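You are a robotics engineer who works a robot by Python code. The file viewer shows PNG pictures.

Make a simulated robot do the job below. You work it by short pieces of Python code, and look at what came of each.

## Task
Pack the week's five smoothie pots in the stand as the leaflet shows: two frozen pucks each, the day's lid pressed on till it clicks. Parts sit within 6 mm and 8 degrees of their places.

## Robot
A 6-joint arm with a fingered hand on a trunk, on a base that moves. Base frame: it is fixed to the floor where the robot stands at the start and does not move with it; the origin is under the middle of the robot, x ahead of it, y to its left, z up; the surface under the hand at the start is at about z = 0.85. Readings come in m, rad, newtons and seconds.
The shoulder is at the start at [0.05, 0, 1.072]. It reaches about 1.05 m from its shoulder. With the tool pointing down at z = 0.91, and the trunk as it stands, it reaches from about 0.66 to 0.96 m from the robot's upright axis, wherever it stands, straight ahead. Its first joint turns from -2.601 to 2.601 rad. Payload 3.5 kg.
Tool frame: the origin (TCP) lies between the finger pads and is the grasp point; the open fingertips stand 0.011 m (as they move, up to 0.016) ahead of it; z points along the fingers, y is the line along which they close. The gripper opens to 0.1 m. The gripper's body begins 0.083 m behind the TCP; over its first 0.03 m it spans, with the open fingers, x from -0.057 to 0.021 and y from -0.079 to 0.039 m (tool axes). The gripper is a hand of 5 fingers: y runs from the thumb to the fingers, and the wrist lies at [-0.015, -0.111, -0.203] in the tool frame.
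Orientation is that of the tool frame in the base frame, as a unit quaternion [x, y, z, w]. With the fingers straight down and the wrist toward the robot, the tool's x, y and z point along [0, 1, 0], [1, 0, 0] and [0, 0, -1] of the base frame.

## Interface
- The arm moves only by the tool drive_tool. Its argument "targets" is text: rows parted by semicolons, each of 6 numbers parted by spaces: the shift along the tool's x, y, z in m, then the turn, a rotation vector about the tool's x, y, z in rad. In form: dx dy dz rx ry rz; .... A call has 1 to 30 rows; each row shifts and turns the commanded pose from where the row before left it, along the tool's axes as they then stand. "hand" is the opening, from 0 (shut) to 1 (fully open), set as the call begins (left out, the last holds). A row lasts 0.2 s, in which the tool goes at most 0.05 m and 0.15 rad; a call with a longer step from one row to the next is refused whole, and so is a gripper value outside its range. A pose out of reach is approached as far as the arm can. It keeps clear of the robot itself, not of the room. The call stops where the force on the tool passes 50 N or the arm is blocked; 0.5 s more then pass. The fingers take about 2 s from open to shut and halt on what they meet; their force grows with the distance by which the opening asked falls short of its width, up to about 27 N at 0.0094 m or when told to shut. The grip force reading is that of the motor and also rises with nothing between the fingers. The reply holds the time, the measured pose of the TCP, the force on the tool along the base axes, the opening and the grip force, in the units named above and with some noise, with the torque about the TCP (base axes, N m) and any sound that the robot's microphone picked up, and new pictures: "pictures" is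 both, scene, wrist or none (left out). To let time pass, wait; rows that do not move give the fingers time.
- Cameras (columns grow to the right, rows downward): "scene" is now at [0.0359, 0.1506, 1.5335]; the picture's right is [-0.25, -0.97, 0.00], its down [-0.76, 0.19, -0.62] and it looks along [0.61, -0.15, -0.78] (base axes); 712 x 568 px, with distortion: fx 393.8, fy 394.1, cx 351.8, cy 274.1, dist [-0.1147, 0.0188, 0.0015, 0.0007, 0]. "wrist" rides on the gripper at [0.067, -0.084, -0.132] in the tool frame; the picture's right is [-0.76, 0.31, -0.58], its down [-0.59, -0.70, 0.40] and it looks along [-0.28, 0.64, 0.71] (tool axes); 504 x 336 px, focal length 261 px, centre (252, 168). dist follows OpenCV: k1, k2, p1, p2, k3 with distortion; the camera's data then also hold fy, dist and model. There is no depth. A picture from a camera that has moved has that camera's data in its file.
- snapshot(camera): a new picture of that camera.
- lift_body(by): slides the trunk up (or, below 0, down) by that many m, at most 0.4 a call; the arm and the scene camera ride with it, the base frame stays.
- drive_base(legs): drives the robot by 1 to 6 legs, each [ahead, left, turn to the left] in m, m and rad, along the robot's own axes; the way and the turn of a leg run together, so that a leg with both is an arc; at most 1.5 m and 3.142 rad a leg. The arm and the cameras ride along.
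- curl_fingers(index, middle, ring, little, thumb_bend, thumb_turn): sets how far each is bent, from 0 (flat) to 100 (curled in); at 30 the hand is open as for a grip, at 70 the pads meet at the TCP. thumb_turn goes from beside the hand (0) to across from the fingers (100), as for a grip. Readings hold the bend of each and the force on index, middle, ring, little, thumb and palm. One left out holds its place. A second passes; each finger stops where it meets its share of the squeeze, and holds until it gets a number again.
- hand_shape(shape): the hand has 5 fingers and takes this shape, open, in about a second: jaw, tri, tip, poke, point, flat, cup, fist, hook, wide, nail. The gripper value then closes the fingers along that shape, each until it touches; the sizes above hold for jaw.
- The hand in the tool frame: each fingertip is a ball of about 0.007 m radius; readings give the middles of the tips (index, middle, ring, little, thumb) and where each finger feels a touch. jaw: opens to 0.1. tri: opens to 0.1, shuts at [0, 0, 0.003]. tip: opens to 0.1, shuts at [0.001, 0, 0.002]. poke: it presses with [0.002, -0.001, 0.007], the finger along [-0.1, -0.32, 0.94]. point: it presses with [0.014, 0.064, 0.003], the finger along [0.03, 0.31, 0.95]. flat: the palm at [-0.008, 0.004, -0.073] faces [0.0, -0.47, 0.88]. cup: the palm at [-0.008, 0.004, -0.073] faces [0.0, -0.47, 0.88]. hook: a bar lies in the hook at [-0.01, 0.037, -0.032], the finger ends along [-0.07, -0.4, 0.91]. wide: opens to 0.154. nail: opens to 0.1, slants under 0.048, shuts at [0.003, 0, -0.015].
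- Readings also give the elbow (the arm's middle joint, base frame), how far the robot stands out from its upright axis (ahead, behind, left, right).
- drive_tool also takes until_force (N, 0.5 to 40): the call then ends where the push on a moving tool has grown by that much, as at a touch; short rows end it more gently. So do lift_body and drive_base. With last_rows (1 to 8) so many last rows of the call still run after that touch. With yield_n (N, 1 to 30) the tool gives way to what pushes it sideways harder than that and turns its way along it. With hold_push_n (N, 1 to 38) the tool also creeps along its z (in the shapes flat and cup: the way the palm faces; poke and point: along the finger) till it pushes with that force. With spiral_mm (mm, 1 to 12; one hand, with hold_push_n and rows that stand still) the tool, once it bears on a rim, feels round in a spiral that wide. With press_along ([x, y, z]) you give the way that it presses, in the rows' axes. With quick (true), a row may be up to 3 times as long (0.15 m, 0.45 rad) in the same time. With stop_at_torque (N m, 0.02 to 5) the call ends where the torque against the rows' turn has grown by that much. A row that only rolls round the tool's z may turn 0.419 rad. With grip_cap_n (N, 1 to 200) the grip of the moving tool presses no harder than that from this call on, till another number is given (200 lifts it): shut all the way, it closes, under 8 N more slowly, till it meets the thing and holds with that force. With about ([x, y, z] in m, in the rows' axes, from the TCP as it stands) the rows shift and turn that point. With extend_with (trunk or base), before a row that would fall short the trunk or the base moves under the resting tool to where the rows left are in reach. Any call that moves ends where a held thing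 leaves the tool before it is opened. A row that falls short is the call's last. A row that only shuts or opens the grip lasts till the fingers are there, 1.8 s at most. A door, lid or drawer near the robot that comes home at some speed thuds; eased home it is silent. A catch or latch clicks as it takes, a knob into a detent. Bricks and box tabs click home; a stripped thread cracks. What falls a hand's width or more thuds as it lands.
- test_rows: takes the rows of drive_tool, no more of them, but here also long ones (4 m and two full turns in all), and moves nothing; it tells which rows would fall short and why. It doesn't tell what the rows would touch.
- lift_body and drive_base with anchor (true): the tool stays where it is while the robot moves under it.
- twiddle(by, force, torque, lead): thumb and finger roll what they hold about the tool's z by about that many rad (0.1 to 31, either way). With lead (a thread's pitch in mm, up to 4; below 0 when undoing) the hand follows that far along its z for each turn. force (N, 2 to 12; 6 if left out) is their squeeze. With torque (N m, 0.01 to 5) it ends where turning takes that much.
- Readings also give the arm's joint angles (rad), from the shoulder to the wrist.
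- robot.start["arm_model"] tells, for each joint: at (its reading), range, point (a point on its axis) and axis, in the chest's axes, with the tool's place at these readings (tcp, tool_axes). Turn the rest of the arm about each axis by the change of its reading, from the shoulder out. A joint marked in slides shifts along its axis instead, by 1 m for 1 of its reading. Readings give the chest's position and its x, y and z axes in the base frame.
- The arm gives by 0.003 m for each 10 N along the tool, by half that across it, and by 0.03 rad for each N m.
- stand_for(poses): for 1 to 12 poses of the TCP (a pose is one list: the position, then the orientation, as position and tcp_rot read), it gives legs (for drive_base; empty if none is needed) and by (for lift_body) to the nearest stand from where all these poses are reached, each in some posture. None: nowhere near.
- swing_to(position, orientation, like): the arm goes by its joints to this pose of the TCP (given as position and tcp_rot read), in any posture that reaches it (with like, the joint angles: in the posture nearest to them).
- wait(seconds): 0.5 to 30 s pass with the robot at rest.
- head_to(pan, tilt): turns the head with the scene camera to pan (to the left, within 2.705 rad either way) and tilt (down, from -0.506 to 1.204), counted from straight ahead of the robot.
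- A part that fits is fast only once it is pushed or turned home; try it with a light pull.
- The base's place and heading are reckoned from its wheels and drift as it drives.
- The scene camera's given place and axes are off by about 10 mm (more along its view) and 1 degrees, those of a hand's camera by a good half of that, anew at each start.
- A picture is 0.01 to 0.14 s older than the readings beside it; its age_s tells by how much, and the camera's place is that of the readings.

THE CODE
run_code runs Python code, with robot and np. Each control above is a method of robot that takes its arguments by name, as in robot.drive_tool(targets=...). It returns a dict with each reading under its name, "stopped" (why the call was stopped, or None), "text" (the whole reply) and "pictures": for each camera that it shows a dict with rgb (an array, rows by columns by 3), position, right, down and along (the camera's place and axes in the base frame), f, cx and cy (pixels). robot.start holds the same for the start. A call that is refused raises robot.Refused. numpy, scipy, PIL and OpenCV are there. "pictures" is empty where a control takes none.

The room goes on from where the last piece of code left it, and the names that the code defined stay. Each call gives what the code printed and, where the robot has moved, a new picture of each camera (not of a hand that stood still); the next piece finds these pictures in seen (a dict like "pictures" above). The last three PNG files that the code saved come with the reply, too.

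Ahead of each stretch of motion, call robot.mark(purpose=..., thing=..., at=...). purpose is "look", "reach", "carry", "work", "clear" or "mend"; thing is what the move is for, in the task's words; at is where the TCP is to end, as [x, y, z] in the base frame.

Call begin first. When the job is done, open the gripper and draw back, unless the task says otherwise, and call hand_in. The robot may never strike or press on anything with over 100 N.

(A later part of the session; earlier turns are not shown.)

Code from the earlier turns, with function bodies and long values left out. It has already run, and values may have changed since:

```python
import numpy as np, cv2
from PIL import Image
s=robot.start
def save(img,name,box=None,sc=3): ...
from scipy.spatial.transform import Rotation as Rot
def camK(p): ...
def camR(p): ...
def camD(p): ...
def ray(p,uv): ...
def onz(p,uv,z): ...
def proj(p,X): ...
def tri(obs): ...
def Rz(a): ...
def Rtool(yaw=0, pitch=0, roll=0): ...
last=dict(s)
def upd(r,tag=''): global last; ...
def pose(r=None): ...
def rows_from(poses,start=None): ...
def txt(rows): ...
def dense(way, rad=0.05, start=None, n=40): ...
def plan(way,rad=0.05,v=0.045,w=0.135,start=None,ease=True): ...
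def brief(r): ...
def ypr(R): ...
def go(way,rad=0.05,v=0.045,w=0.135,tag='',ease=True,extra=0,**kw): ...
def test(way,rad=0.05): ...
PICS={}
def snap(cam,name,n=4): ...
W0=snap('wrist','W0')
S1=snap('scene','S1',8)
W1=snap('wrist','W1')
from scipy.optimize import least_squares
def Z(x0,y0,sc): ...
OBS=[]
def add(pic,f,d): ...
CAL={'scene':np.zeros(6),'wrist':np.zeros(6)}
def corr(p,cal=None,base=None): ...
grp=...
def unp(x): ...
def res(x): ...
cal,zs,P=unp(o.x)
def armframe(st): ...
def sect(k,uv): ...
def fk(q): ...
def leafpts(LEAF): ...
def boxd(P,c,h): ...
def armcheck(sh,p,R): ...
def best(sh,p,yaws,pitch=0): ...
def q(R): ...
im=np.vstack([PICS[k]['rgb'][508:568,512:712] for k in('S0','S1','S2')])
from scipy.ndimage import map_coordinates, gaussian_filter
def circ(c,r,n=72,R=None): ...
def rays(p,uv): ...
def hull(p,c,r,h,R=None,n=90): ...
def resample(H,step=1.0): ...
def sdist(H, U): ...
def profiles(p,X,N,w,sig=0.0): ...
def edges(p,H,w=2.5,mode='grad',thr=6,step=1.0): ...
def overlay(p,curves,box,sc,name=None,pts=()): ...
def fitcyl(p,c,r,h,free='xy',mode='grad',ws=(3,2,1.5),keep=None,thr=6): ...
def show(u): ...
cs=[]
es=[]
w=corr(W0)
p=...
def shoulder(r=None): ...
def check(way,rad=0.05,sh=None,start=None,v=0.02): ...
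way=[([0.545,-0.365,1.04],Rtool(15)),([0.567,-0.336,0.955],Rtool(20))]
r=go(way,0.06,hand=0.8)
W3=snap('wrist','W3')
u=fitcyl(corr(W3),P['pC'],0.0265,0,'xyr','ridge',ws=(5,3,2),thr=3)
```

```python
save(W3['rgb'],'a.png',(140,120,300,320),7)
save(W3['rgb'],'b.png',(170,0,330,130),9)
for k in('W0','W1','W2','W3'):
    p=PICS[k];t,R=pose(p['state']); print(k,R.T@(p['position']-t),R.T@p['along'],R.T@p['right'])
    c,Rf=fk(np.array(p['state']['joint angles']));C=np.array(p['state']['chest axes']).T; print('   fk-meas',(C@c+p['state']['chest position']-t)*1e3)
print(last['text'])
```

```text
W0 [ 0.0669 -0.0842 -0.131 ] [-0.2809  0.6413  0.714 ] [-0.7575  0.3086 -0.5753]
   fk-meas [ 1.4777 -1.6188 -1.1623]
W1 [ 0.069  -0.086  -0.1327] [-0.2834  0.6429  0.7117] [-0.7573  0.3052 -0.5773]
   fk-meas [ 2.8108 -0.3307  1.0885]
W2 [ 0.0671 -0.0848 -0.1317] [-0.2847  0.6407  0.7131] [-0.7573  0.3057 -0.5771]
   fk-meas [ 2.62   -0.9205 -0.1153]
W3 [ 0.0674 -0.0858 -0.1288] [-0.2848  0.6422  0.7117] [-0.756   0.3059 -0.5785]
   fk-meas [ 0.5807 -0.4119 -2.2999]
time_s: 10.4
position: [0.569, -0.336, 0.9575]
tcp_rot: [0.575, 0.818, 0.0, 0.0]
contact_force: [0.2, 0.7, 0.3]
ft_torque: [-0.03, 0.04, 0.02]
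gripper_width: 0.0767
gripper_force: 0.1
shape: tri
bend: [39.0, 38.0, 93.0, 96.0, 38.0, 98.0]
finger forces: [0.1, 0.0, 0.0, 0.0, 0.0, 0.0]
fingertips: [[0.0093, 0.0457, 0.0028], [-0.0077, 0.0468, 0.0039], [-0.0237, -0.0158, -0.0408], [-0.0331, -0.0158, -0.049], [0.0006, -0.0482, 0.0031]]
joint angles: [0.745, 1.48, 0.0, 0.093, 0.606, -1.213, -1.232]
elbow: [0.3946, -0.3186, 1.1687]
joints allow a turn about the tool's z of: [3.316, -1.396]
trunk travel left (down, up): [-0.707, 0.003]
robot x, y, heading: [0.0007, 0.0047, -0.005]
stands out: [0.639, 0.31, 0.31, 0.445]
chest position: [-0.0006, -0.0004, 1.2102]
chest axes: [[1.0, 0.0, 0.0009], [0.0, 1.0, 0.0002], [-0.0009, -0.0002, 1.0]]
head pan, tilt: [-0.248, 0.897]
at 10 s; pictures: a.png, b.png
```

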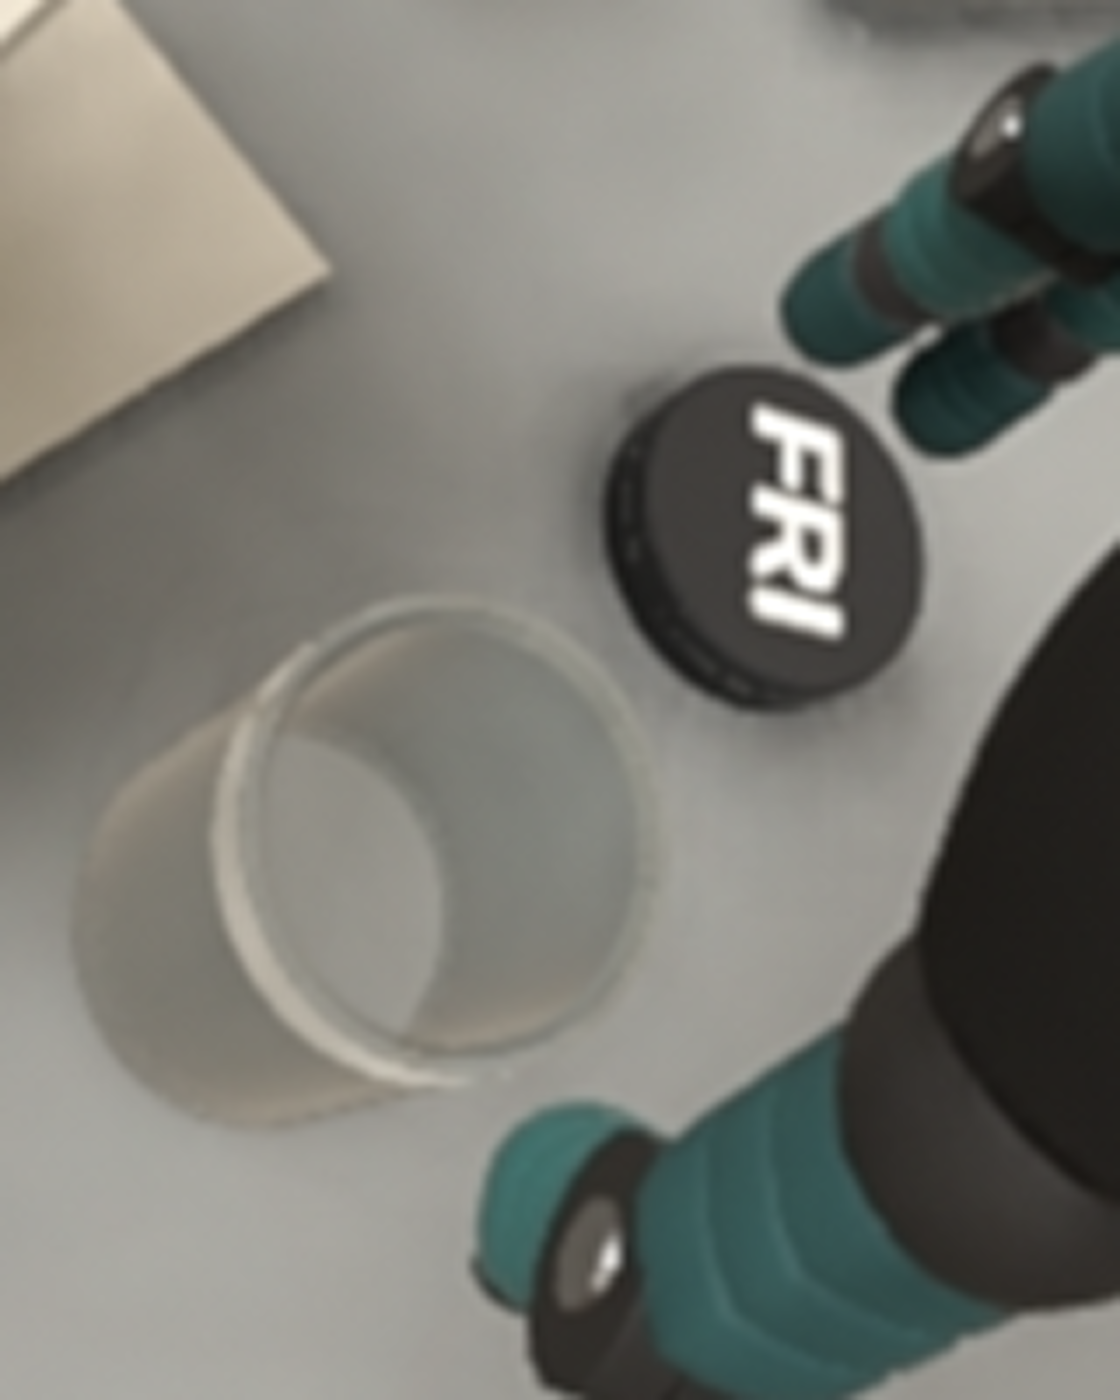

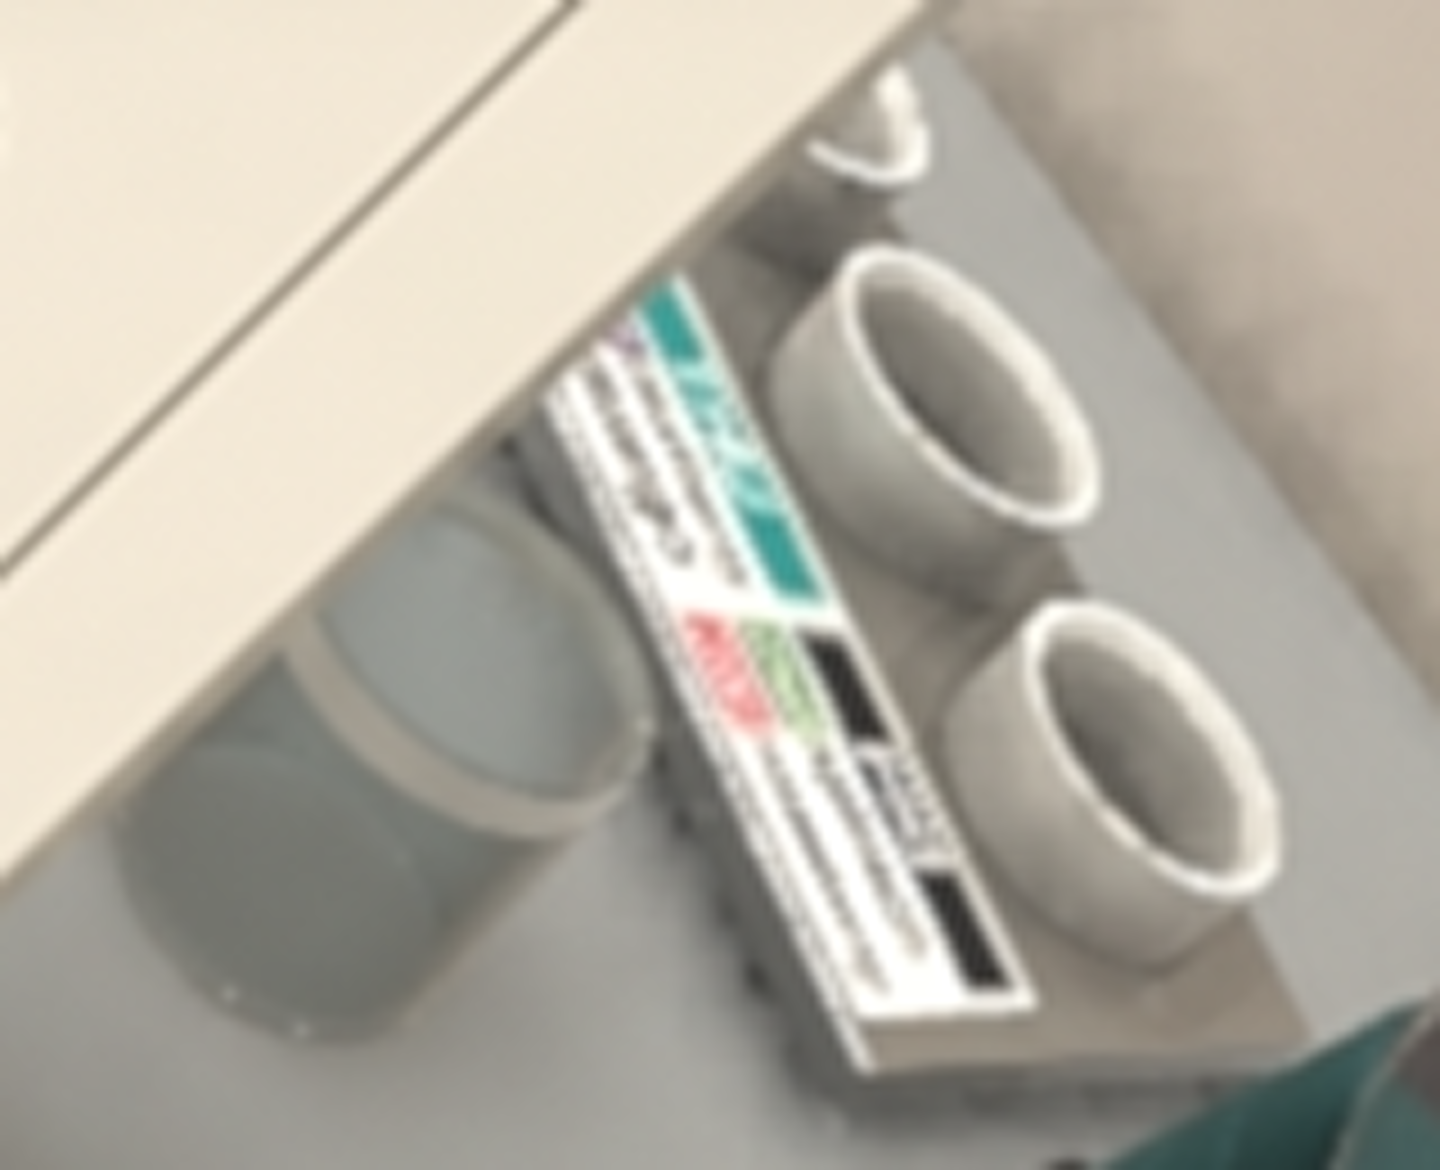

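```python
for k in('W0','W1','W2','W3'):
    p=PICS[k];c,Rf=fk(np.array(p['state']['joint angles']));C=np.array(p['state']['chest axes']).T; t=C@c+p['state']['chest position'];R=C@Rf
    print(k,R.T@(p['position']-t),R.T@p['along'],R.T@p['right'],p['position'])
# ---- edge-based bundle adjustment ----
DIM=dict(tab=0.847,lid_z=0.8635,lid_r=0.0288,lid_h=0.012,puck_z=0.8668,puck_r=0.0213,puck_h=0.02,ring_z=0.8844,ring_r=0.0305,pot_z=0.8995,pot_r=0.0262,pot_h=0.054,lT=1.114,lB=0.849,t2BL=0.8035,potS_z=0.911,potS_r=0.0262,potS_h=0.05)
KIND={n:grp.get(n,'pot') for n in P}
STAND={k:0 for k in PICS}; BASE={0:np.zeros(3)}; DP={}
EO=[]   # (pic,name,kind,E,use_h)
def cp(k):
    p=corr(PICS[k],None,BASE[STAND[k]]); d=DP.get(k)
    if d is not None:
        p['position']=p['position']+d[:3]; p['right'],p['down'],p['along']=camR(p)@Rot.from_rotvec(d[3:]).as_matrix().T
    return p
def ctr(n): return np.r_[P[n][:2],DIM.get(KIND[n]+'_z',DIM.get(KIND[n]))]
def observe(k,ns,ws=(3,2,1.5),out=None,verbose=True,keep=None,maxrms=0.45):
    p=cp(k)
    for n in ns:
        kd=KIND[n]; c=ctr(n)
        if kd=='ring': u=fitcyl(p,c,DIM['ring_r'],0,'xy','ridge',ws,keep)
        else: u=fitcyl(p,c,DIM[kd+'_r'],DIM[kd+'_h'],'xy','grad',ws,keep,thr=3 if kd=='pot' else 6)
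        E=u['E'][np.abs(sdist(u['H'],u['E']))<1.0]
        if verbose: print(k,n,'d(mm) %.1f %.1f'%((u['x']-c[0])*1e3,(u['y']-c[1])*1e3),'n',len(E),'rms %.2f'%u['rms'],'' if u['rms']<maxrms else 'SKIP')
        if u['rms']<maxrms:
            EO[:]=[e for e in EO if e[:2]!=(k,n)]
            EO.append((k,n,kd,E[np.linspace(0,len(E)-1,min(len(E),30)).astype(int)]))
        if out is not None: out[0].append(u['H']); out[1].append(E)
def normxy(p,uv): return cv2.undistortPointsIter(np.array(uv,float).reshape(-1,1,2),camK(p),camD(p),None,None,(3,50,1e-9))[:,0]
def cyld(o,d,c,r,h):
    s=d[:,:2]/d[:,2:]; q=o[...,:2]+s*(c[...,2:]-o[...,2:])-c[...,:2]
    t=np.clip(-(q*s).sum(1)/((s*s).sum(1)+1e-12),-h,0)
    return np.linalg.norm(q+s*t[:,None],axis=1)-r
def BA(verbose=True):
    pics=sorted({e[0] for e in EO}|{o[0] for o in OBS}); objs=sorted({e[1] for e in EO}|{o[1] for o in OBS})
    dk=list(DIM); stands=sorted({STAND[k] for k in pics}-{0})
    ip={k:i for i,k in enumerate(pics)}; io={n:i for i,n in enumerate(objs)}; idk={k:i for i,k in enumerate(dk)}
    # unknown layout
    n0=12; n1=n0+len(dk); n2=n1+2*len(objs); n3=n2+6*len(pics); n4=n3+3*len(stands)
    x0=np.r_[CAL['scene'],CAL['wrist'],[DIM[k] for k in dk],np.concatenate([P[n][:2] for n in objs]),np.concatenate([DP.get(k,np.zeros(6)) for k in pics]),np.concatenate([BASE[i] for i in stands]+[np.zeros(0)])]
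    eI=np.concatenate([[ip[e[0]]]*len(e[3]) for e in EO]).astype(int); eO=np.concatenate([[io[e[1]]]*len(e[3]) for e in EO]).astype(int)
    rep=lambda f:np.concatenate([[f(e)]*len(e[3]) for e in EO])
    ez=rep(lambda e:idk[e[2]+'_z']).astype(int); er=rep(lambda e:idk[e[2]+'_r']).astype(int); eh=rep(lambda e:idk.get(e[2]+'_h',-1)).astype(int)
    eN=np.vstack([normxy(PICS[e[0]],e[3]) for e in EO]); eN=np.c_[eN,np.ones(len(eN))]; ef=rep(lambda e:PICS[e[0]]['f'])
    esig=rep(lambda e:(0.9 if e[2][:3]=='pot' else 0.5))
    mI=np.array([ip[o[0]] for o in OBS]); mO=np.array([io[o[1]] for o in OBS]); mz=np.array([idk.get(KIND[o[1]]+'_z',idk.get(KIND[o[1]])) for o in OBS])
    mN=np.vstack([normxy(PICS[o[0]],o[2]) for o in OBS]); mf=np.array([PICS[o[0]]['f'] for o in OBS])
    msig=np.array([0.5 if KIND[o[1]] in('lT','lB','tab','t2BL') else 1.5 for o in OBS])
    Rn=np.array([camR(PICS[k]) for k in pics]); On=np.array([PICS[k]['position'] for k in pics]); isw=np.array([PICS[k]['cam']=='wrist' for k in pics]).astype(int)
    si=np.array([0 if STAND[k]==0 else 1+stands.index(STAND[k]) for k in pics])
    def cams(x):
        c=x[:12].reshape(2,6)[isw]; O=On+np.einsum('nji,nj->ni',Rn,c[:,:3]); R=Rot.from_rotvec(c[:,3:]).as_matrix().transpose(0,2,1)@Rn
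        b=np.vstack([np.zeros(3),x[n3:n4].reshape(-1,3)])[si]; B=Rot.from_rotvec(b[:,2:]*[0,0,1.]).as_matrix()
        O=np.einsum('nij,nj->ni',B,O)+b*[1,1,0]; R=R@B.transpose(0,2,1)
        d=x[n2:n3].reshape(-1,6); return O+d[:,:3],R@Rot.from_rotvec(d[:,3:]).as_matrix().transpose(0,2,1)
    def ed(x,N,OR=None):
        O,R=OR or cams(x); D=np.r_[x[n0:n1],0]; xy=x[n1:n2].reshape(-1,2)
        return cyld(O[eI],np.einsum('ni,nij->nj',N,R[eI]),np.c_[xy[eO],D[ez]],D[er],D[eh])
    e0=ed(x0,eN); sc=np.hypot(ed(x0,eN+[1e-5,0,0])-e0,ed(x0,eN+[0,1e-5,0])-e0)/1e-5/ef
    def res(x):
        O,R=cams(x); D=x[n0:n1]; xy=x[n1:n2].reshape(-1,2)
        r1=ed(x,eN,(O,R))/sc/esig
        X=np.einsum('nij,nj->ni',R[mI],np.c_[xy[mO],D[mz]]-O[mI]); r2=((X[:,:2]/X[:,2:]-mN)*(mf/msig)[:,None]).ravel()
        rob=lambda r:np.sign(r)*np.sqrt(2*(np.sqrt(1+r*r)-1)+1e-30)
        g=lambda k:D[idk[k]]
        pr=[x[:3]/[.007,.007,.012],x[3:6]/.012,x[6:9]/.004,x[9:12]/.007,(x[n2:n3].reshape(-1,6)/([.0004]*3+[.0007]*3)).ravel(),x[n3:n4]/.05,(D-x0[n0:n1])/.05,
            [(g('tab')-.85)/.01,(g('lB')-g('tab')-.003)/.002,(g('pot_z')-g('pot_h')-g('tab'))/.0005]]+[f(x,g,xy,io) for f in EXTRA]
        return np.concatenate([rob(r1),rob(r2)]+pr)
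    o=least_squares(res,x0,x_scale=.001,max_nfev=15); x=o.x
    CAL['scene'],CAL['wrist']=x[:6].copy(),x[6:12].copy(); DIM.update(zip(dk,x[n0:n1].tolist()))
    for n in objs: P[n]=np.r_[x[n1+2*io[n]:n1+2*io[n]+2],0]; P[n]=ctr(n)
    for k in pics: DP[k]=x[n2+6*ip[k]:n2+6*ip[k]+6].copy()
    for j,i in enumerate(stands): BASE[i]=x[n3+3*j:n3+3*j+3].copy()
    sd=np.sqrt(np.diag(np.linalg.inv(o.jac.T@o.jac)))
    if verbose:
        print('rms px',np.std(ed(x,eN)/sc)); print('cal',CAL,'sd',sd[:12]); print({k:'%.4f±%.1f'%(DIM[k],sd[n0+idk[k]]*1e3) for k in dk}); print('base',BASE)
    return o
EXTRA=[]
pucks=[n for n in P if KIND[n]=='puck']; rings=['r%d'%i for i in range(5)]
observe('S1',pucks+['MON','TUE','THU','r0','r1'],verbose=False); observe('S2',pucks+['MON','TUE','THU','WED']+rings+['pA','pB'],verbose=False)
observe('W0',['cream1','cream2','yel1','yel2','red1','green1','purple1','MON','r0'],verbose=False)
for k in('W1','W2'): observe(k,['THU','TUE','FRI','WED','r3','r4','pC','pA','pD'],verbose=False)
out=([],[]);observe('W3',['FRI','r3','r4','pC'],out=out)
print([e[:2] for e in EO])
o=BA()
for n in P: print(n,P[n])
print(DP)
overlay(cp('W3'),out[0],(140,0,330,300),5,'a.png',out[1]);
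```

```text
W0 [ 0.0691 -0.086  -0.1317] [-0.2844  0.6428  0.7112] [-0.7558  0.3059 -0.5789] [0.4326 0.208  1.304 ]
W1 [ 0.0686 -0.0889 -0.1317] [-0.2826  0.6432  0.7116] [-0.7588  0.3039 -0.5761] [ 0.3833 -0.3467  1.3195]
W2 [ 0.0676 -0.0875 -0.1317] [-0.2857  0.6406  0.7128] [-0.7573  0.3048 -0.5776] [ 0.3829 -0.3486  1.3182]
W3 [ 0.068  -0.0861 -0.1312] [-0.285   0.6415  0.7122] [-0.7566  0.3055 -0.5779] [ 0.4654 -0.3016  1.0863]
W3 FRI d(mm) -1.8 1.2 n 151 rms 0.31 
W3 r3 d(mm) -1.9 0.5 n 87 rms 0.09 
W3 r4 d(mm) -1.4 -0.1 n 89 rms 0.09 
W3 pC d(mm) -0.0 1.0 n 200 rms 0.32 
[('S1', 'cream1'), ('S1', 'cream2'), ('S1', 'purple1'), ('S1', 'purple2'), ('S1', 'red1'), ('S1', 'yel2'), ('S1', 'MON'), ('S1', 'TUE'), ('S1', 'THU'), ('S1', 'r0'), ('S1', 'r1'), ('S2', 'cream2'), ('S2', 'green1'), ('S2', 'green2'), ('S2', 'purple1'), ('S2', 'purple2'), ('S2', 'red1'), ('S2', 'red2'), ('S2', 'yel2'), ('S2', 'MON'), ('S2', 'TUE'), ('S2', 'THU'), ('S2', 'r0'), ('S2', 'r1'), ('S2', 'r2'), ('S2', 'r3'), ('S2', 'r4'), ('S2', 'pA'), ('W0', 'yel2'), ('W0', 'red1'), ('W0', 'green1'), ('W0', 'purple1'), ('W0', 'MON'), ('W0', 'r0'), ('W1', 'THU'), ('W1', 'TUE'), ('W1', 'FRI'), ('W1', 'WED'), ('W1', 'r3'), ('W1', 'r4'), ('W2', 'THU'), ('W2', 'TUE'), ('W2', 'FRI'), ('W2', 'WED'), ('W2', 'r3'), ('W2', 'r4'), ('W3', 'FRI'), ('W3', 'r3'), ('W3', 'r4'), ('W3', 'pC')]
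rms px 0.20693261696174756
cal {'scene': array([ 0.0013,  0.0083, -0.0138,  0.0021,  0.0016, -0.0216]), 'wrist': array([-0.0014,  0.    , -0.0024,  0.0021,  0.0064,  0.0018])} sd [0.0023 0.0027 0.0029 0.002  0.0022 0.0014 0.0023 0.002  0.0026 0.002  0.002  0.0016]
{'tab': '0.8477±3.8', 'lid_z': '0.8591±3.5', 'lid_r': '0.0290±0.1', 'lid_h': '0.0127±0.4', 'puck_z': '0.8724±3.7', 'puck_r': '0.0212±0.1', 'puck_h': '0.0212±0.4', 'ring_z': '0.8822±3.6', 'ring_r': '0.0303±0.1', 'pot_z': '0.9018±3.8', 'pot_r': '0.0257±0.4', 'pot_h': '0.0541±1.4', 'lT': '1.1115±3.5', 'lB': '0.8517±3.8', 't2BL': '0.8048±7.3', 'potS_z': '0.9110±50.0', 'potS_r': '0.0262±50.0', 'potS_h': '0.0500±50.0'}
base {0: array([0., 0., 0.])}
FRI [ 0.6649 -0.3417  0.8591]
MON [0.9808 0.2208 0.8591]
THU [ 0.5139 -0.4809  0.8591]
TUE [ 0.6955 -0.4532  0.8591]
WED [ 0.9325 -0.4772  0.8591]
cream1 [0.8061 0.2972 0.8724]
cream2 [0.7608 0.3978 0.8724]
green1 [0.5946 0.2805 0.8724]
green2 [0.5234 0.4126 0.8724]
lBL [0.4342 0.1541 0.8517]
lBR [ 0.4381 -0.2658  0.8517]
lTL [0.5845 0.1558 1.1115]
lTR [ 0.588  -0.2638  1.1115]
pA [ 0.9936 -0.3754  0.9018]
pB [ 1.0298 -0.4985  0.9018]
pC [ 0.5609 -0.3323  0.9018]
pD [ 0.8517 -0.3771  0.9018]
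purple1 [0.6637 0.405  0.8724]
purple2 [0.5865 0.3919 0.8724]
r0 [0.9843 0.0517 0.8822]
r1 [ 0.9568 -0.0256  0.8822]
r2 [ 0.93   -0.1028  0.8822]
r3 [ 0.9026 -0.1805  0.8822]
r4 [ 0.8752 -0.2578  0.8822]
red1 [0.6597 0.27   0.8724]
red2 [0.5267 0.3268 0.8724]
t2BL [ 1.104  -0.695   0.8048]
tFL [0.4078 0.5324 0.8477]
tFR [ 0.423  -0.5613  0.8477]
yel1 [0.7375 0.2722 0.8724]
yel2 [0.6883 0.3349 0.8724]
pE [ 0.7134 -0.2102  0.8995]
{'S0': array([-0.0001,  0.    ,  0.0003,  0.    , -0.0001,  0.0001]), 'S1': array([ 0.0001, -0.0001, -0.0001,  0.    ,  0.0001,  0.    ]), 'S2': array([-0.    ,  0.    , -0.0002, -0.0001, -0.    , -0.    ]), 'W0': array([ 0.    ,  0.0001,  0.0001,  0.0003, -0.0002, -0.0003]), 'W1': array([-0.0001, -0.0005, -0.0006, -0.0008,  0.0011, -0.0004]), 'W2': array([ 0.0001,  0.0006,  0.0003,  0.0007, -0.0007,  0.0008]), 'W3': array([-0.    , -0.0001,  0.0002, -0.    , -0.0003, -0.0002])}
at 10 s; pictures: a.png
```

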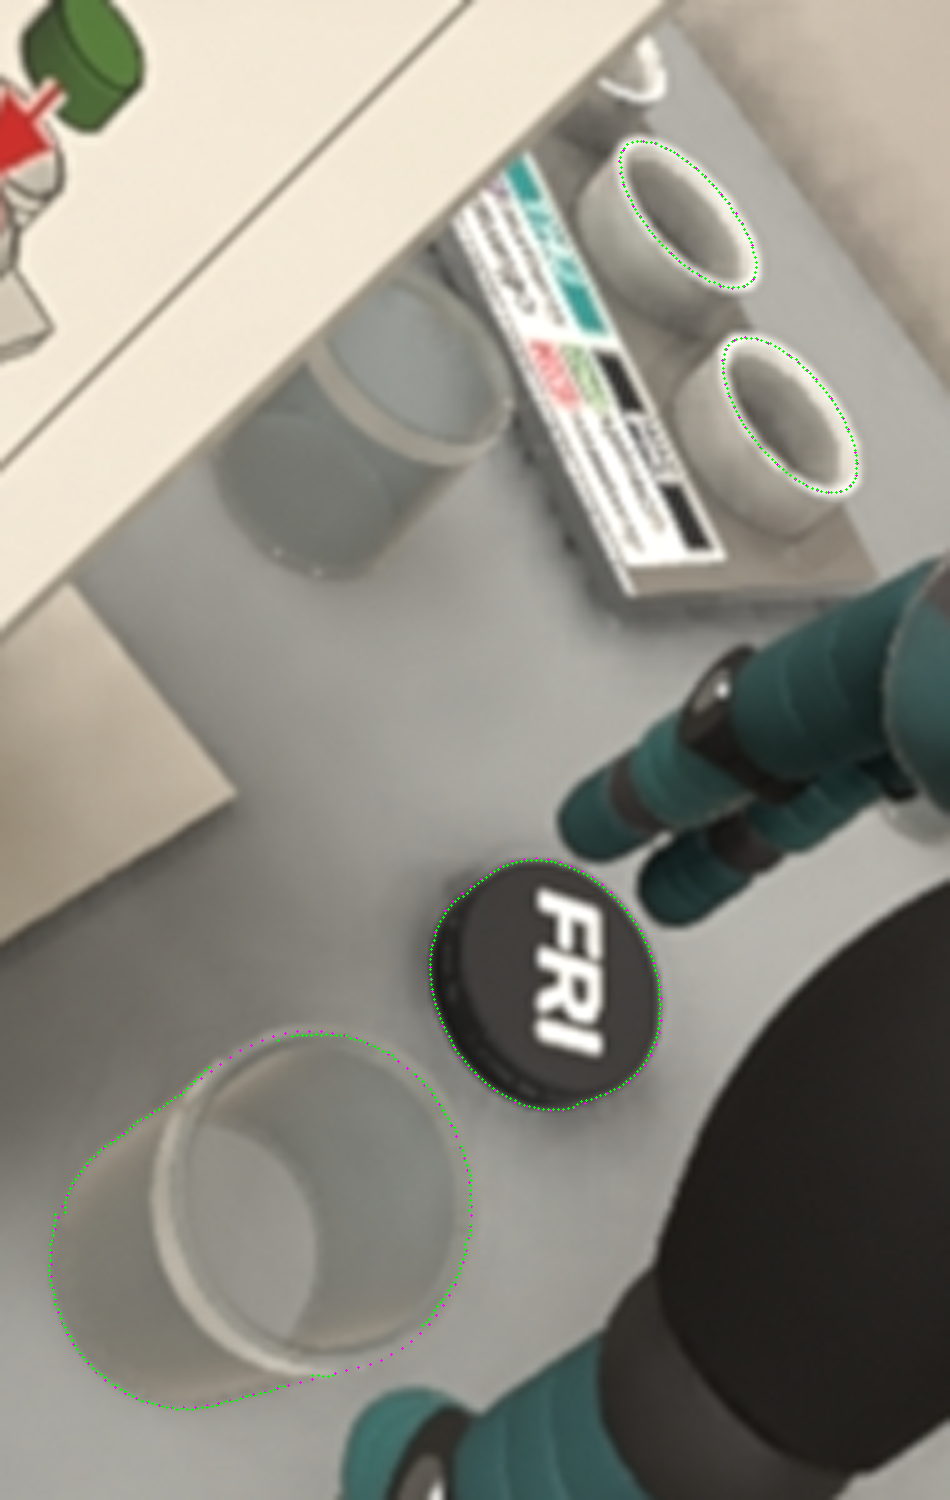

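```python
MS=[]
def addmount(p,st):
    t,R=pose(st); MS.append((R.T@(p['position']-t),camR(p)@R))
for k in('W0','W1','W2','W3'): addmount(PICS[k],PICS[k]['state'])
def mount():
    t=np.mean([m[0] for m in MS]+[np.array([0.067,-0.084,-0.132])]*8,0); M=np.mean([m[1] for m in MS],0); U,_,V=np.linalg.svd(M); return t,U@V
def toolcam(p,cal=None):
    t,M=mount(); q=dict(p); q['position']=t; q['right'],q['down'],q['along']=M; return corr(q,cal)
def ball(p,c,r):
    d=np.array(c)-p['position']; L=np.linalg.norm(d); d/=L; e=np.cross(d,[0.3,0.2,1]); e/=np.linalg.norm(e)
    return proj(p,circ(p['position']+d*(L-r*r/L),r*np.sqrt(1-r*r/L/L),48,np.array([e,np.cross(d,e),d]).T))
ims=[]
for k in('W0','W3'):
    p=toolcam(PICS[k]); ims.append(overlay(p,[ball(p,c,0.007) for c in PICS[k]['state']['fingertips']],(190,130,320,336),6))
Image.fromarray(np.hstack(ims)).save('a.png'); print(mount())
ims=[]
for k in('S1','S2','S3'):
    p=cp(k) if k in STAND else corr(PICS[k]); t,R=pose(PICS[k]['state']); tips=[t+R@c for c in np.array(PICS[k]['state']['fingertips'])]; u=proj(p,t)[0]
    ims.append(overlay(p,[ball(p,c,0.007) for c in tips],(u[0]-35,u[1]-45,int(u[0]-35)+70,int(u[1]-45)+90),8))
Image.fromarray(np.hstack(ims)).save('b.png')
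```

```text
(array([ 0.0672, -0.0844, -0.1317]), array([[-0.7571,  0.3064, -0.577 ],
       [-0.5887, -0.7031,  0.399 ],
       [-0.2834,  0.6418,  0.7126]]))
at 10 s; pictures: a.png, b.png
```

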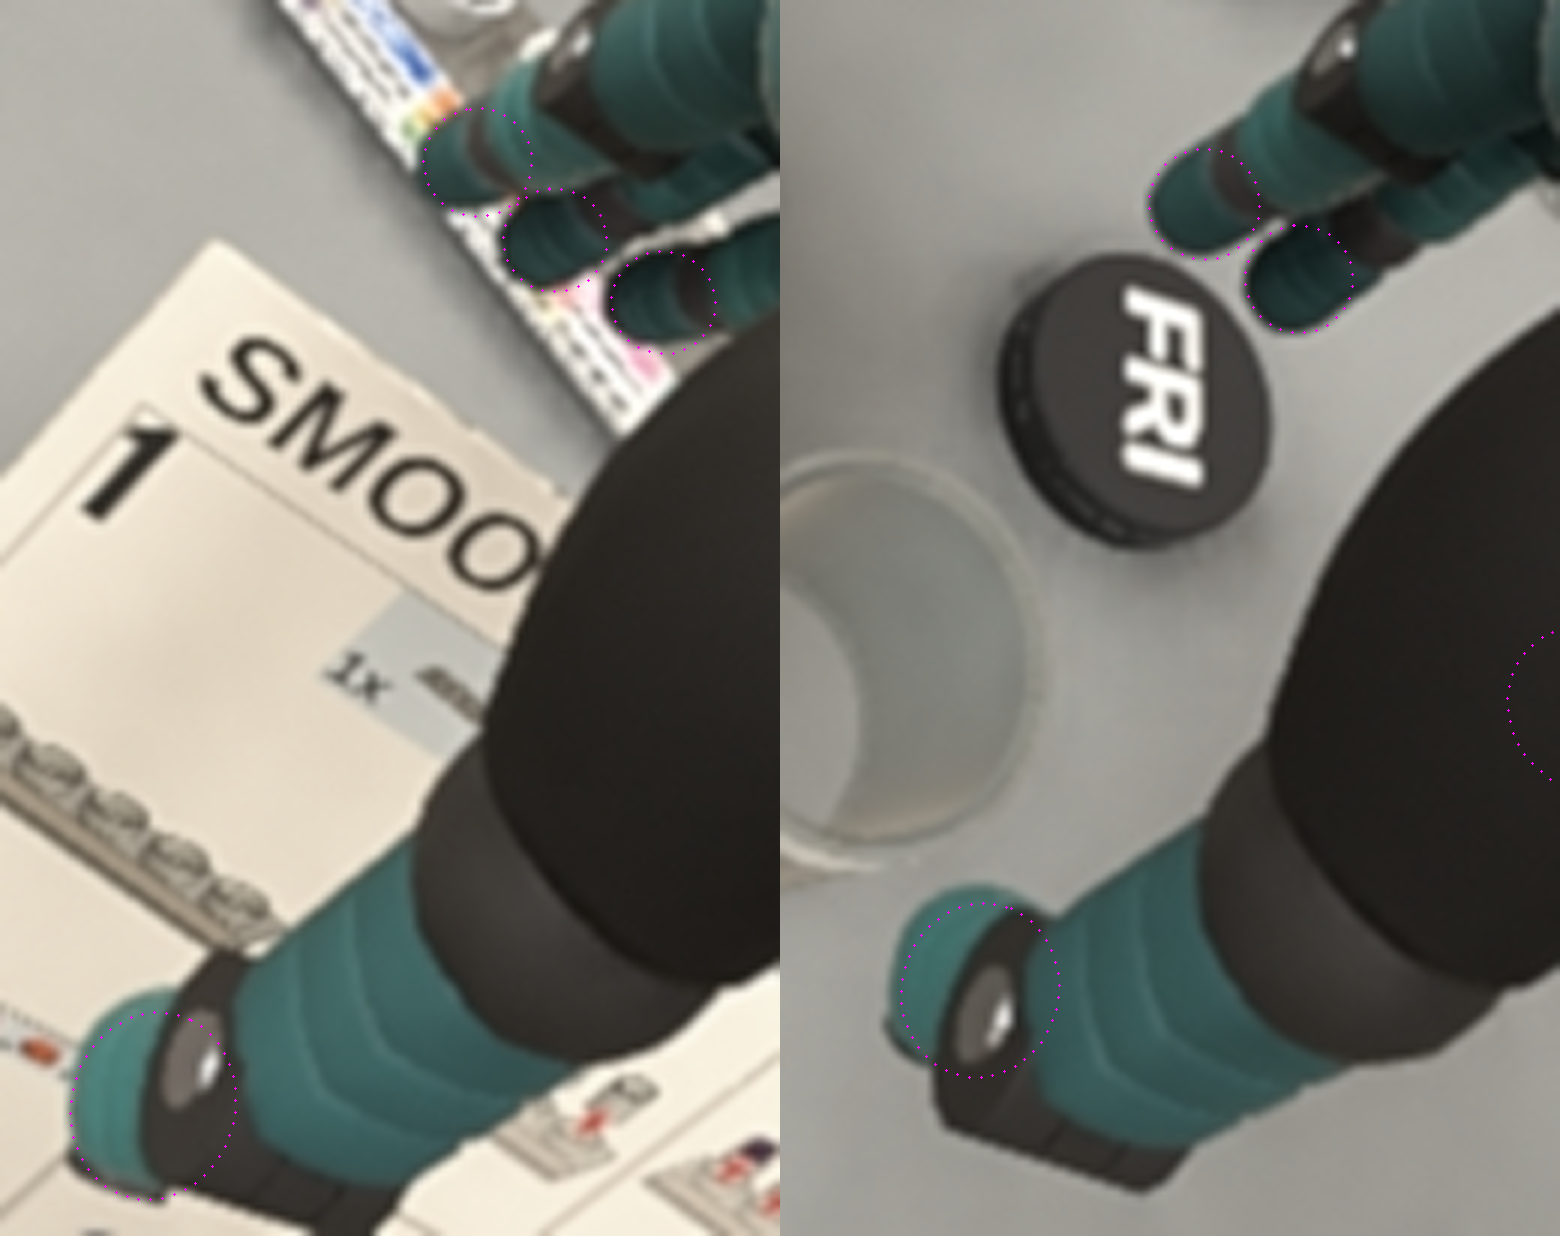

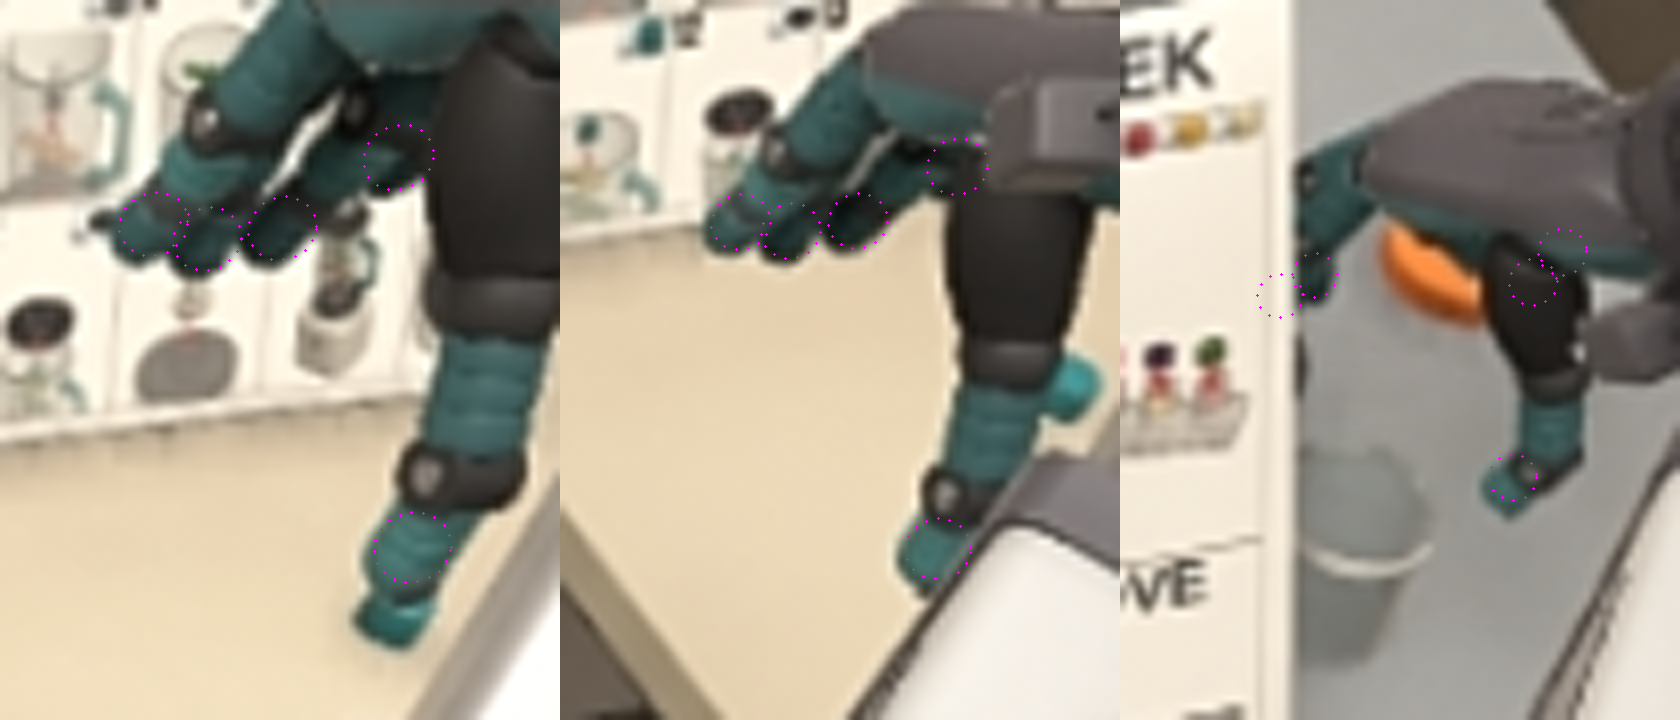

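```python
import inspect
TIPOBS=[(np.array(c),proj(toolcam(PICS[k]),c)[0]) for k in('W0','W3') for c in PICS[k]['state']['fingertips'][:2]]
def tipcon(x,g,xy,io):
    p=toolcam(W3,{'wrist':x[6:12]}); return np.concatenate([(proj(p,c)[0]-u)/1.2 for c,u in TIPOBS])
EXTRA[:]=[tipcon]
CUR=0
def toworld(p,R,st=None):
    b=BASE[CUR if st is None else st]; B=Rz(np.degrees(b[2])); return B@p+[b[0],b[1],0],B@R
def meas(r=None): return toworld(np.array((r or last)['position'],float),Rot.from_quat((r or last)['tcp_rot']).as_matrix())
def rawpose(r): return np.array(r['position'],float),Rot.from_quat(r['tcp_rot']).as_matrix()
def tcp_from_pic(k):
    p=cp(k); t=toolcam(PICS[k]); R=camR(p).T@camR(t); U,_,V=np.linalg.svd(R); R=U@V; return p['position']-R@t['position'],R
def blend(A,B,g,gr=None):
    gr=g if gr is None else gr
    return A[0]+g*(B[0]-A[0]),Rot.from_rotvec(gr*Rot.from_matrix(B[1]@A[1].T).as_rotvec()).as_matrix()@A[1]
EST=blend(meas(),tcp_from_pic('W3'),0.7); print(EST[0],ypr(EST[1]),meas()[0])
def pose(r=None): return EST if r is None else rawpose(r)
def shoulder(r=None):
    r=r or last; return toworld(np.array(r['chest position'])+np.array(r['chest axes']).T@[0.0511,-0.001,0.0003],np.eye(3))[0]
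STDKEYS=None
def brief(r):
    ex={k:v for k,v in r.items() if k not in s and k not in("joints allow a turn about the tool's z of",)}
    print('t',r['time_s'],'EST',EST[0],np.round(ypr(EST[1]),1),'F',r['contact_force'],'w',r['gripper_width'],'gF',r['gripper_force'],'ff',r.get('finger forces'),'cz',r['chest position'][2],'stop',r['stopped'],ex if ex else '')
def drive(rows,tag='',**kw):
    global EST
    rows=np.atleast_2d(rows); r=upd(robot.drive_tool(targets=txt(rows),**kw),tag)
    p,R=EST
    for x in rows: p=p+R@x[:3]; R=R@Rot.from_rotvec(x[3:]).as_matrix()
    m=meas(r); e=m[0]-p; er=np.degrees(Rot.from_matrix(m[1]@R.T).as_rotvec())
    if r['stopped'] or np.linalg.norm(e)>0.005 or np.linalg.norm(er)>1 or any(k in kw for k in('hold_push_n','yield_n')): EST=m
    else: EST=blend((p,R),m,0.3,0.4)
    r['err']=(np.round(e*1e3,1).tolist(),np.round(er,2).tolist())
    return r
def go(way,rad=0.05,v=0.045,w=0.135,tag='',ease=True,extra=0,**kw):
    ps=plan(way,rad,v,w,ease=ease); rows=rows_from(ps)
    if extra: rows=np.vstack([rows,np.zeros((extra,6))])
    k=int(np.ceil(len(rows)/30))
    for i,ch in enumerate(np.array_split(rows,k)):
        r=drive(ch,tag,**kw)
        if r['stopped']: break
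    brief(r); return r
def grip(h,n=1,**kw):
    r=drive(np.zeros((n,6)),'grip',hand=h,**kw); brief(r); print('   tips',r['fingertips'][0],r['fingertips'][1],r['fingertips'][4]); return r
_snap=snap
def snap(cam,name,n=3):
    p=_snap(cam,name,n); STAND[name]=CUR; p['EST']=EST
    if cam=='wrist':
        t,R=rawpose(p['state']); MS.append((R.T@(p['position']-t),camR(p)@R))
    return p
STAND['S3']=0
LEAF=np.array([P['lBL'],P['lBR'],P['lTR'],P['lTL']]); LP=leafpts(LEAF)
g=np.r_[P['pC'][:2]+[0.0015,0],0.898]
robot.mark(purpose='reach',thing='the nearest smoothie pot',at=g.tolist())
r=go([(g+[0,0,0.03],Rtool(20)),(g,Rtool(20))],0.02,v=0.02)
W4=snap('wrist','W4')
r=grip(0,grip_cap_n=10)
W5=snap('wrist','W5')
save(np.hstack([W4['rgb'][130:336,140:340],W5['rgb'][130:336,140:340]]),'a.png',None,4)
print(r['text'])
```

```text
[ 0.5681 -0.3364  0.9558] [19.7767  0.0364 -0.0745] [ 0.569  -0.336   0.9575]
t 11.9 EST [ 0.5623 -0.3323  0.8977] [20.1  0.  -0. ] F [0.4, -0.6, -0.6] w 0.0767 gF 0.1 ff [0.0, 0.0, 0.1, 0.0, 0.0, 0.1] cz 1.2102 stop None {'err': ([-0.5, -0.1, -1.1], [-0.07, -0.09, 0.2])}
t 13.6 EST [ 0.5622 -0.3324  0.8975] [20.1  0.  -0.1] F [0.6, -0.4, 0.3] w 0.0458 gF 3.8 ff [0.3, 0.9, 0.1, 0.0, 1.1, 0.1] cz 1.2102 stop None {'mean force': [-0.06, 0.12, 0.0], 'touch': [[0.0078, 0.0202, 0.0043], [-0.006, 0.0202, 0.0041], None, None, [0.0007, -0.0311, 0.0026]], 'err': ([-0.4, -0.2, -0.6], [-0.04, -0.06, 0.12])}
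   tips [0.0079, 0.0262, 0.0039] [-0.0093, 0.0264, 0.0035] [0.0004, -0.0381, 0.0034]
time_s: 13.6
position: [0.5619, -0.3325, 0.8971]
tcp_rot: [0.572, 0.82, 0.0, 0.001]
contact_force: [0.6, -0.4, 0.3]
mean force: [-0.06, 0.12, 0.0]
ft_torque: [0.01, -0.03, 0.0]
gripper_width: 0.0458
gripper_force: 3.8
shape: tri
bend: [54.0, 55.0, 93.0, 96.0, 47.0, 100.0]
finger forces: [0.3, 0.9, 0.1, 0.0, 1.1, 0.1]
fingertips: [[0.0079, 0.0262, 0.0039], [-0.0093, 0.0264, 0.0035], [-0.0237, -0.0158, -0.0408], [-0.0331, -0.0158, -0.049], [0.0004, -0.0381, 0.0034]]
touch: [[0.0078, 0.0202, 0.0043], [-0.006, 0.0202, 0.0041], -, -, [0.0007, -0.0311, 0.0026]]
joint angles: [0.747, 1.377, 0.0, 0.096, 0.634, -1.136, -1.306]
elbow: [0.3901, -0.3166, 1.1184]
joints allow a turn about the tool's z of: [3.491, -1.745]
trunk travel left (down, up): [-0.707, 0.003]
robot x, y, heading: [0.0007, 0.0047, -0.005]
stands out: [0.624, 0.31, 0.31, 0.442]
chest position: [-0.0006, -0.0004, 1.2102]
chest axes: [[1.0, 0.0, 0.0009], [0.0, 1.0, 0.0002], [-0.0009, -0.0002, 1.0]]
head pan, tilt: [-0.248, 0.897]
at 14 s; pictures: scene, wrist, a.png
```

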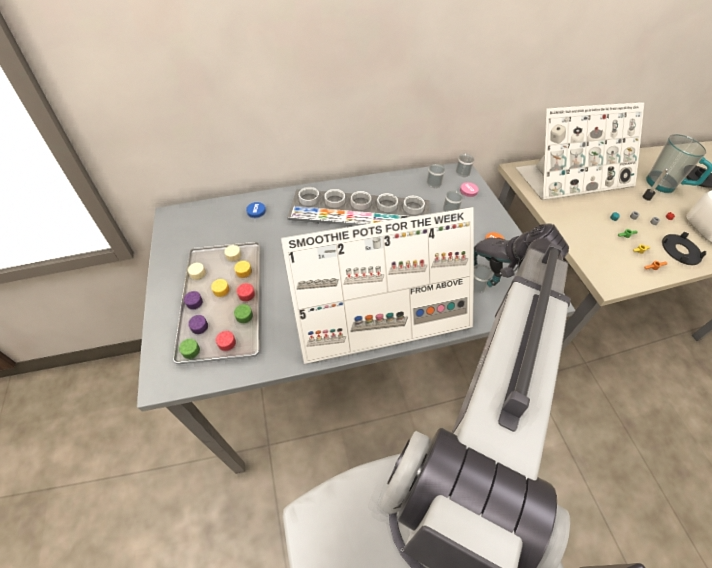

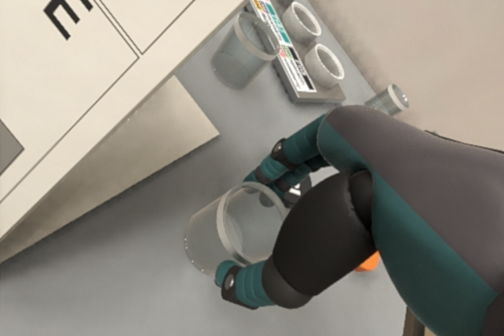

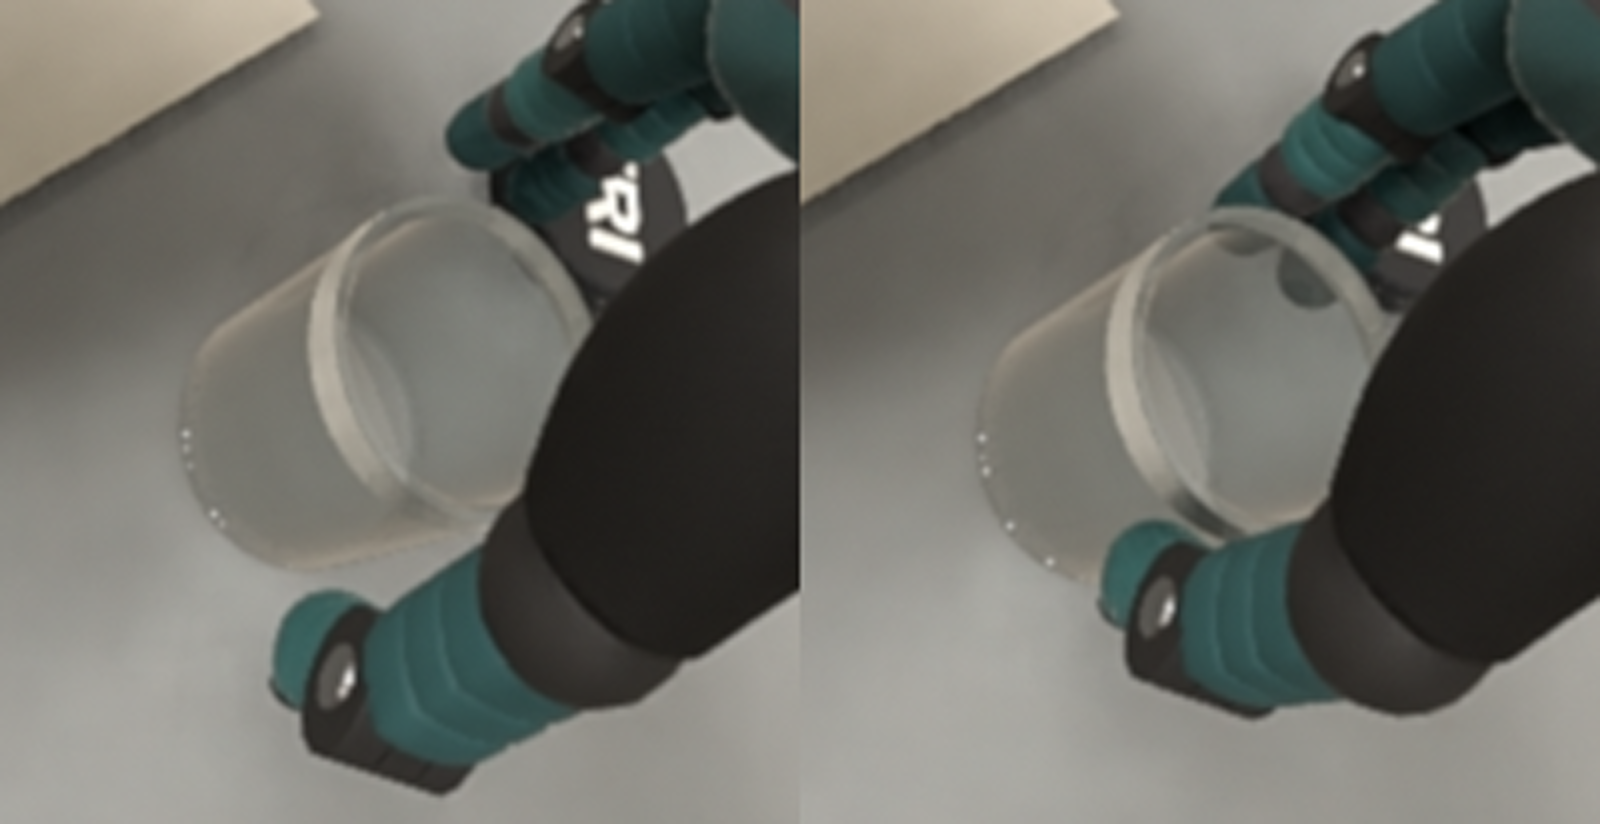

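```python
def touchcircle(r=None,rad=None):
    r=r or last; T=np.array([t for t in r['touch'] if t is not None])
    if rad is None: f=lambda x:np.linalg.norm(T[:,:2]-x[:2],axis=1)-x[2]; x=least_squares(f,[0,0,0.025]).x
    else: f=lambda x:np.linalg.norm(T[:,:2]-x[:2],axis=1)-rad; x=least_squares(f,[0,0.]).x
    return x
print(touchcircle())
way=[(g+[0.003,-0.004,0.085],Rtool(24)),([0.76,-0.36,1.0],Rtool(50))]
check(way,0.05); check([([0.76,-0.36,1.001],Rtool(50))],sh=np.array([0.195,-0.33,1.21]),start=(np.array([0.76,-0.36,1.0]),Rtool(50)))
robot.mark(purpose='carry',thing='smoothie pot to the FRI socket of the stand',at=[0.876,-0.255,0.91])
rows=np.vstack([np.zeros((2,6)),rows_from(plan(way,0.05,v=0.04))])
r=drive(rows); brief(r); print(r['fingertips'],touchcircle())
W6=snap('wrist','W6');S6=snap('scene','S6')
save(W6['rgb'],'a.png',None,3)
```

```text
[ 0.0009 -0.005   0.0261]
clear arm 78 (end 78) hand 39 mm; ext 0.093..0.312; q6 max 1.51; el -0.16..-0.01
clear arm 120 (end 120) hand 109 mm; ext 0.040..0.040; q6 max 1.29; el -0.01..-0.01
t 16.2 EST [ 0.7603 -0.3596  1.0007] [50.  0. -0.] F [-1.2, -0.1, -0.2] w 0.0414 gF 9.8 ff [5.6, 4.4, 0.0, 0.0, 10.3, 0.0] cz 1.2099 stop None {'touch': [[0.0078, 0.0213, 0.004], [-0.0066, 0.0215, 0.0041], None, None, [-0.0004, -0.0287, 0.0035]], 'err': ([1.0, 1.2, 2.2], [-0.04, -0.11, 0.01])}
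[[0.0105, 0.0258, 0.0042], [-0.0093, 0.0264, 0.0035], [-0.0233, -0.0191, -0.0544], [-0.0322, -0.0166, -0.0624], [0.0004, -0.0349, 0.0034]] [ 0.0003 -0.0031  0.0256]
at 16 s; pictures: scene, wrist, a.png
```

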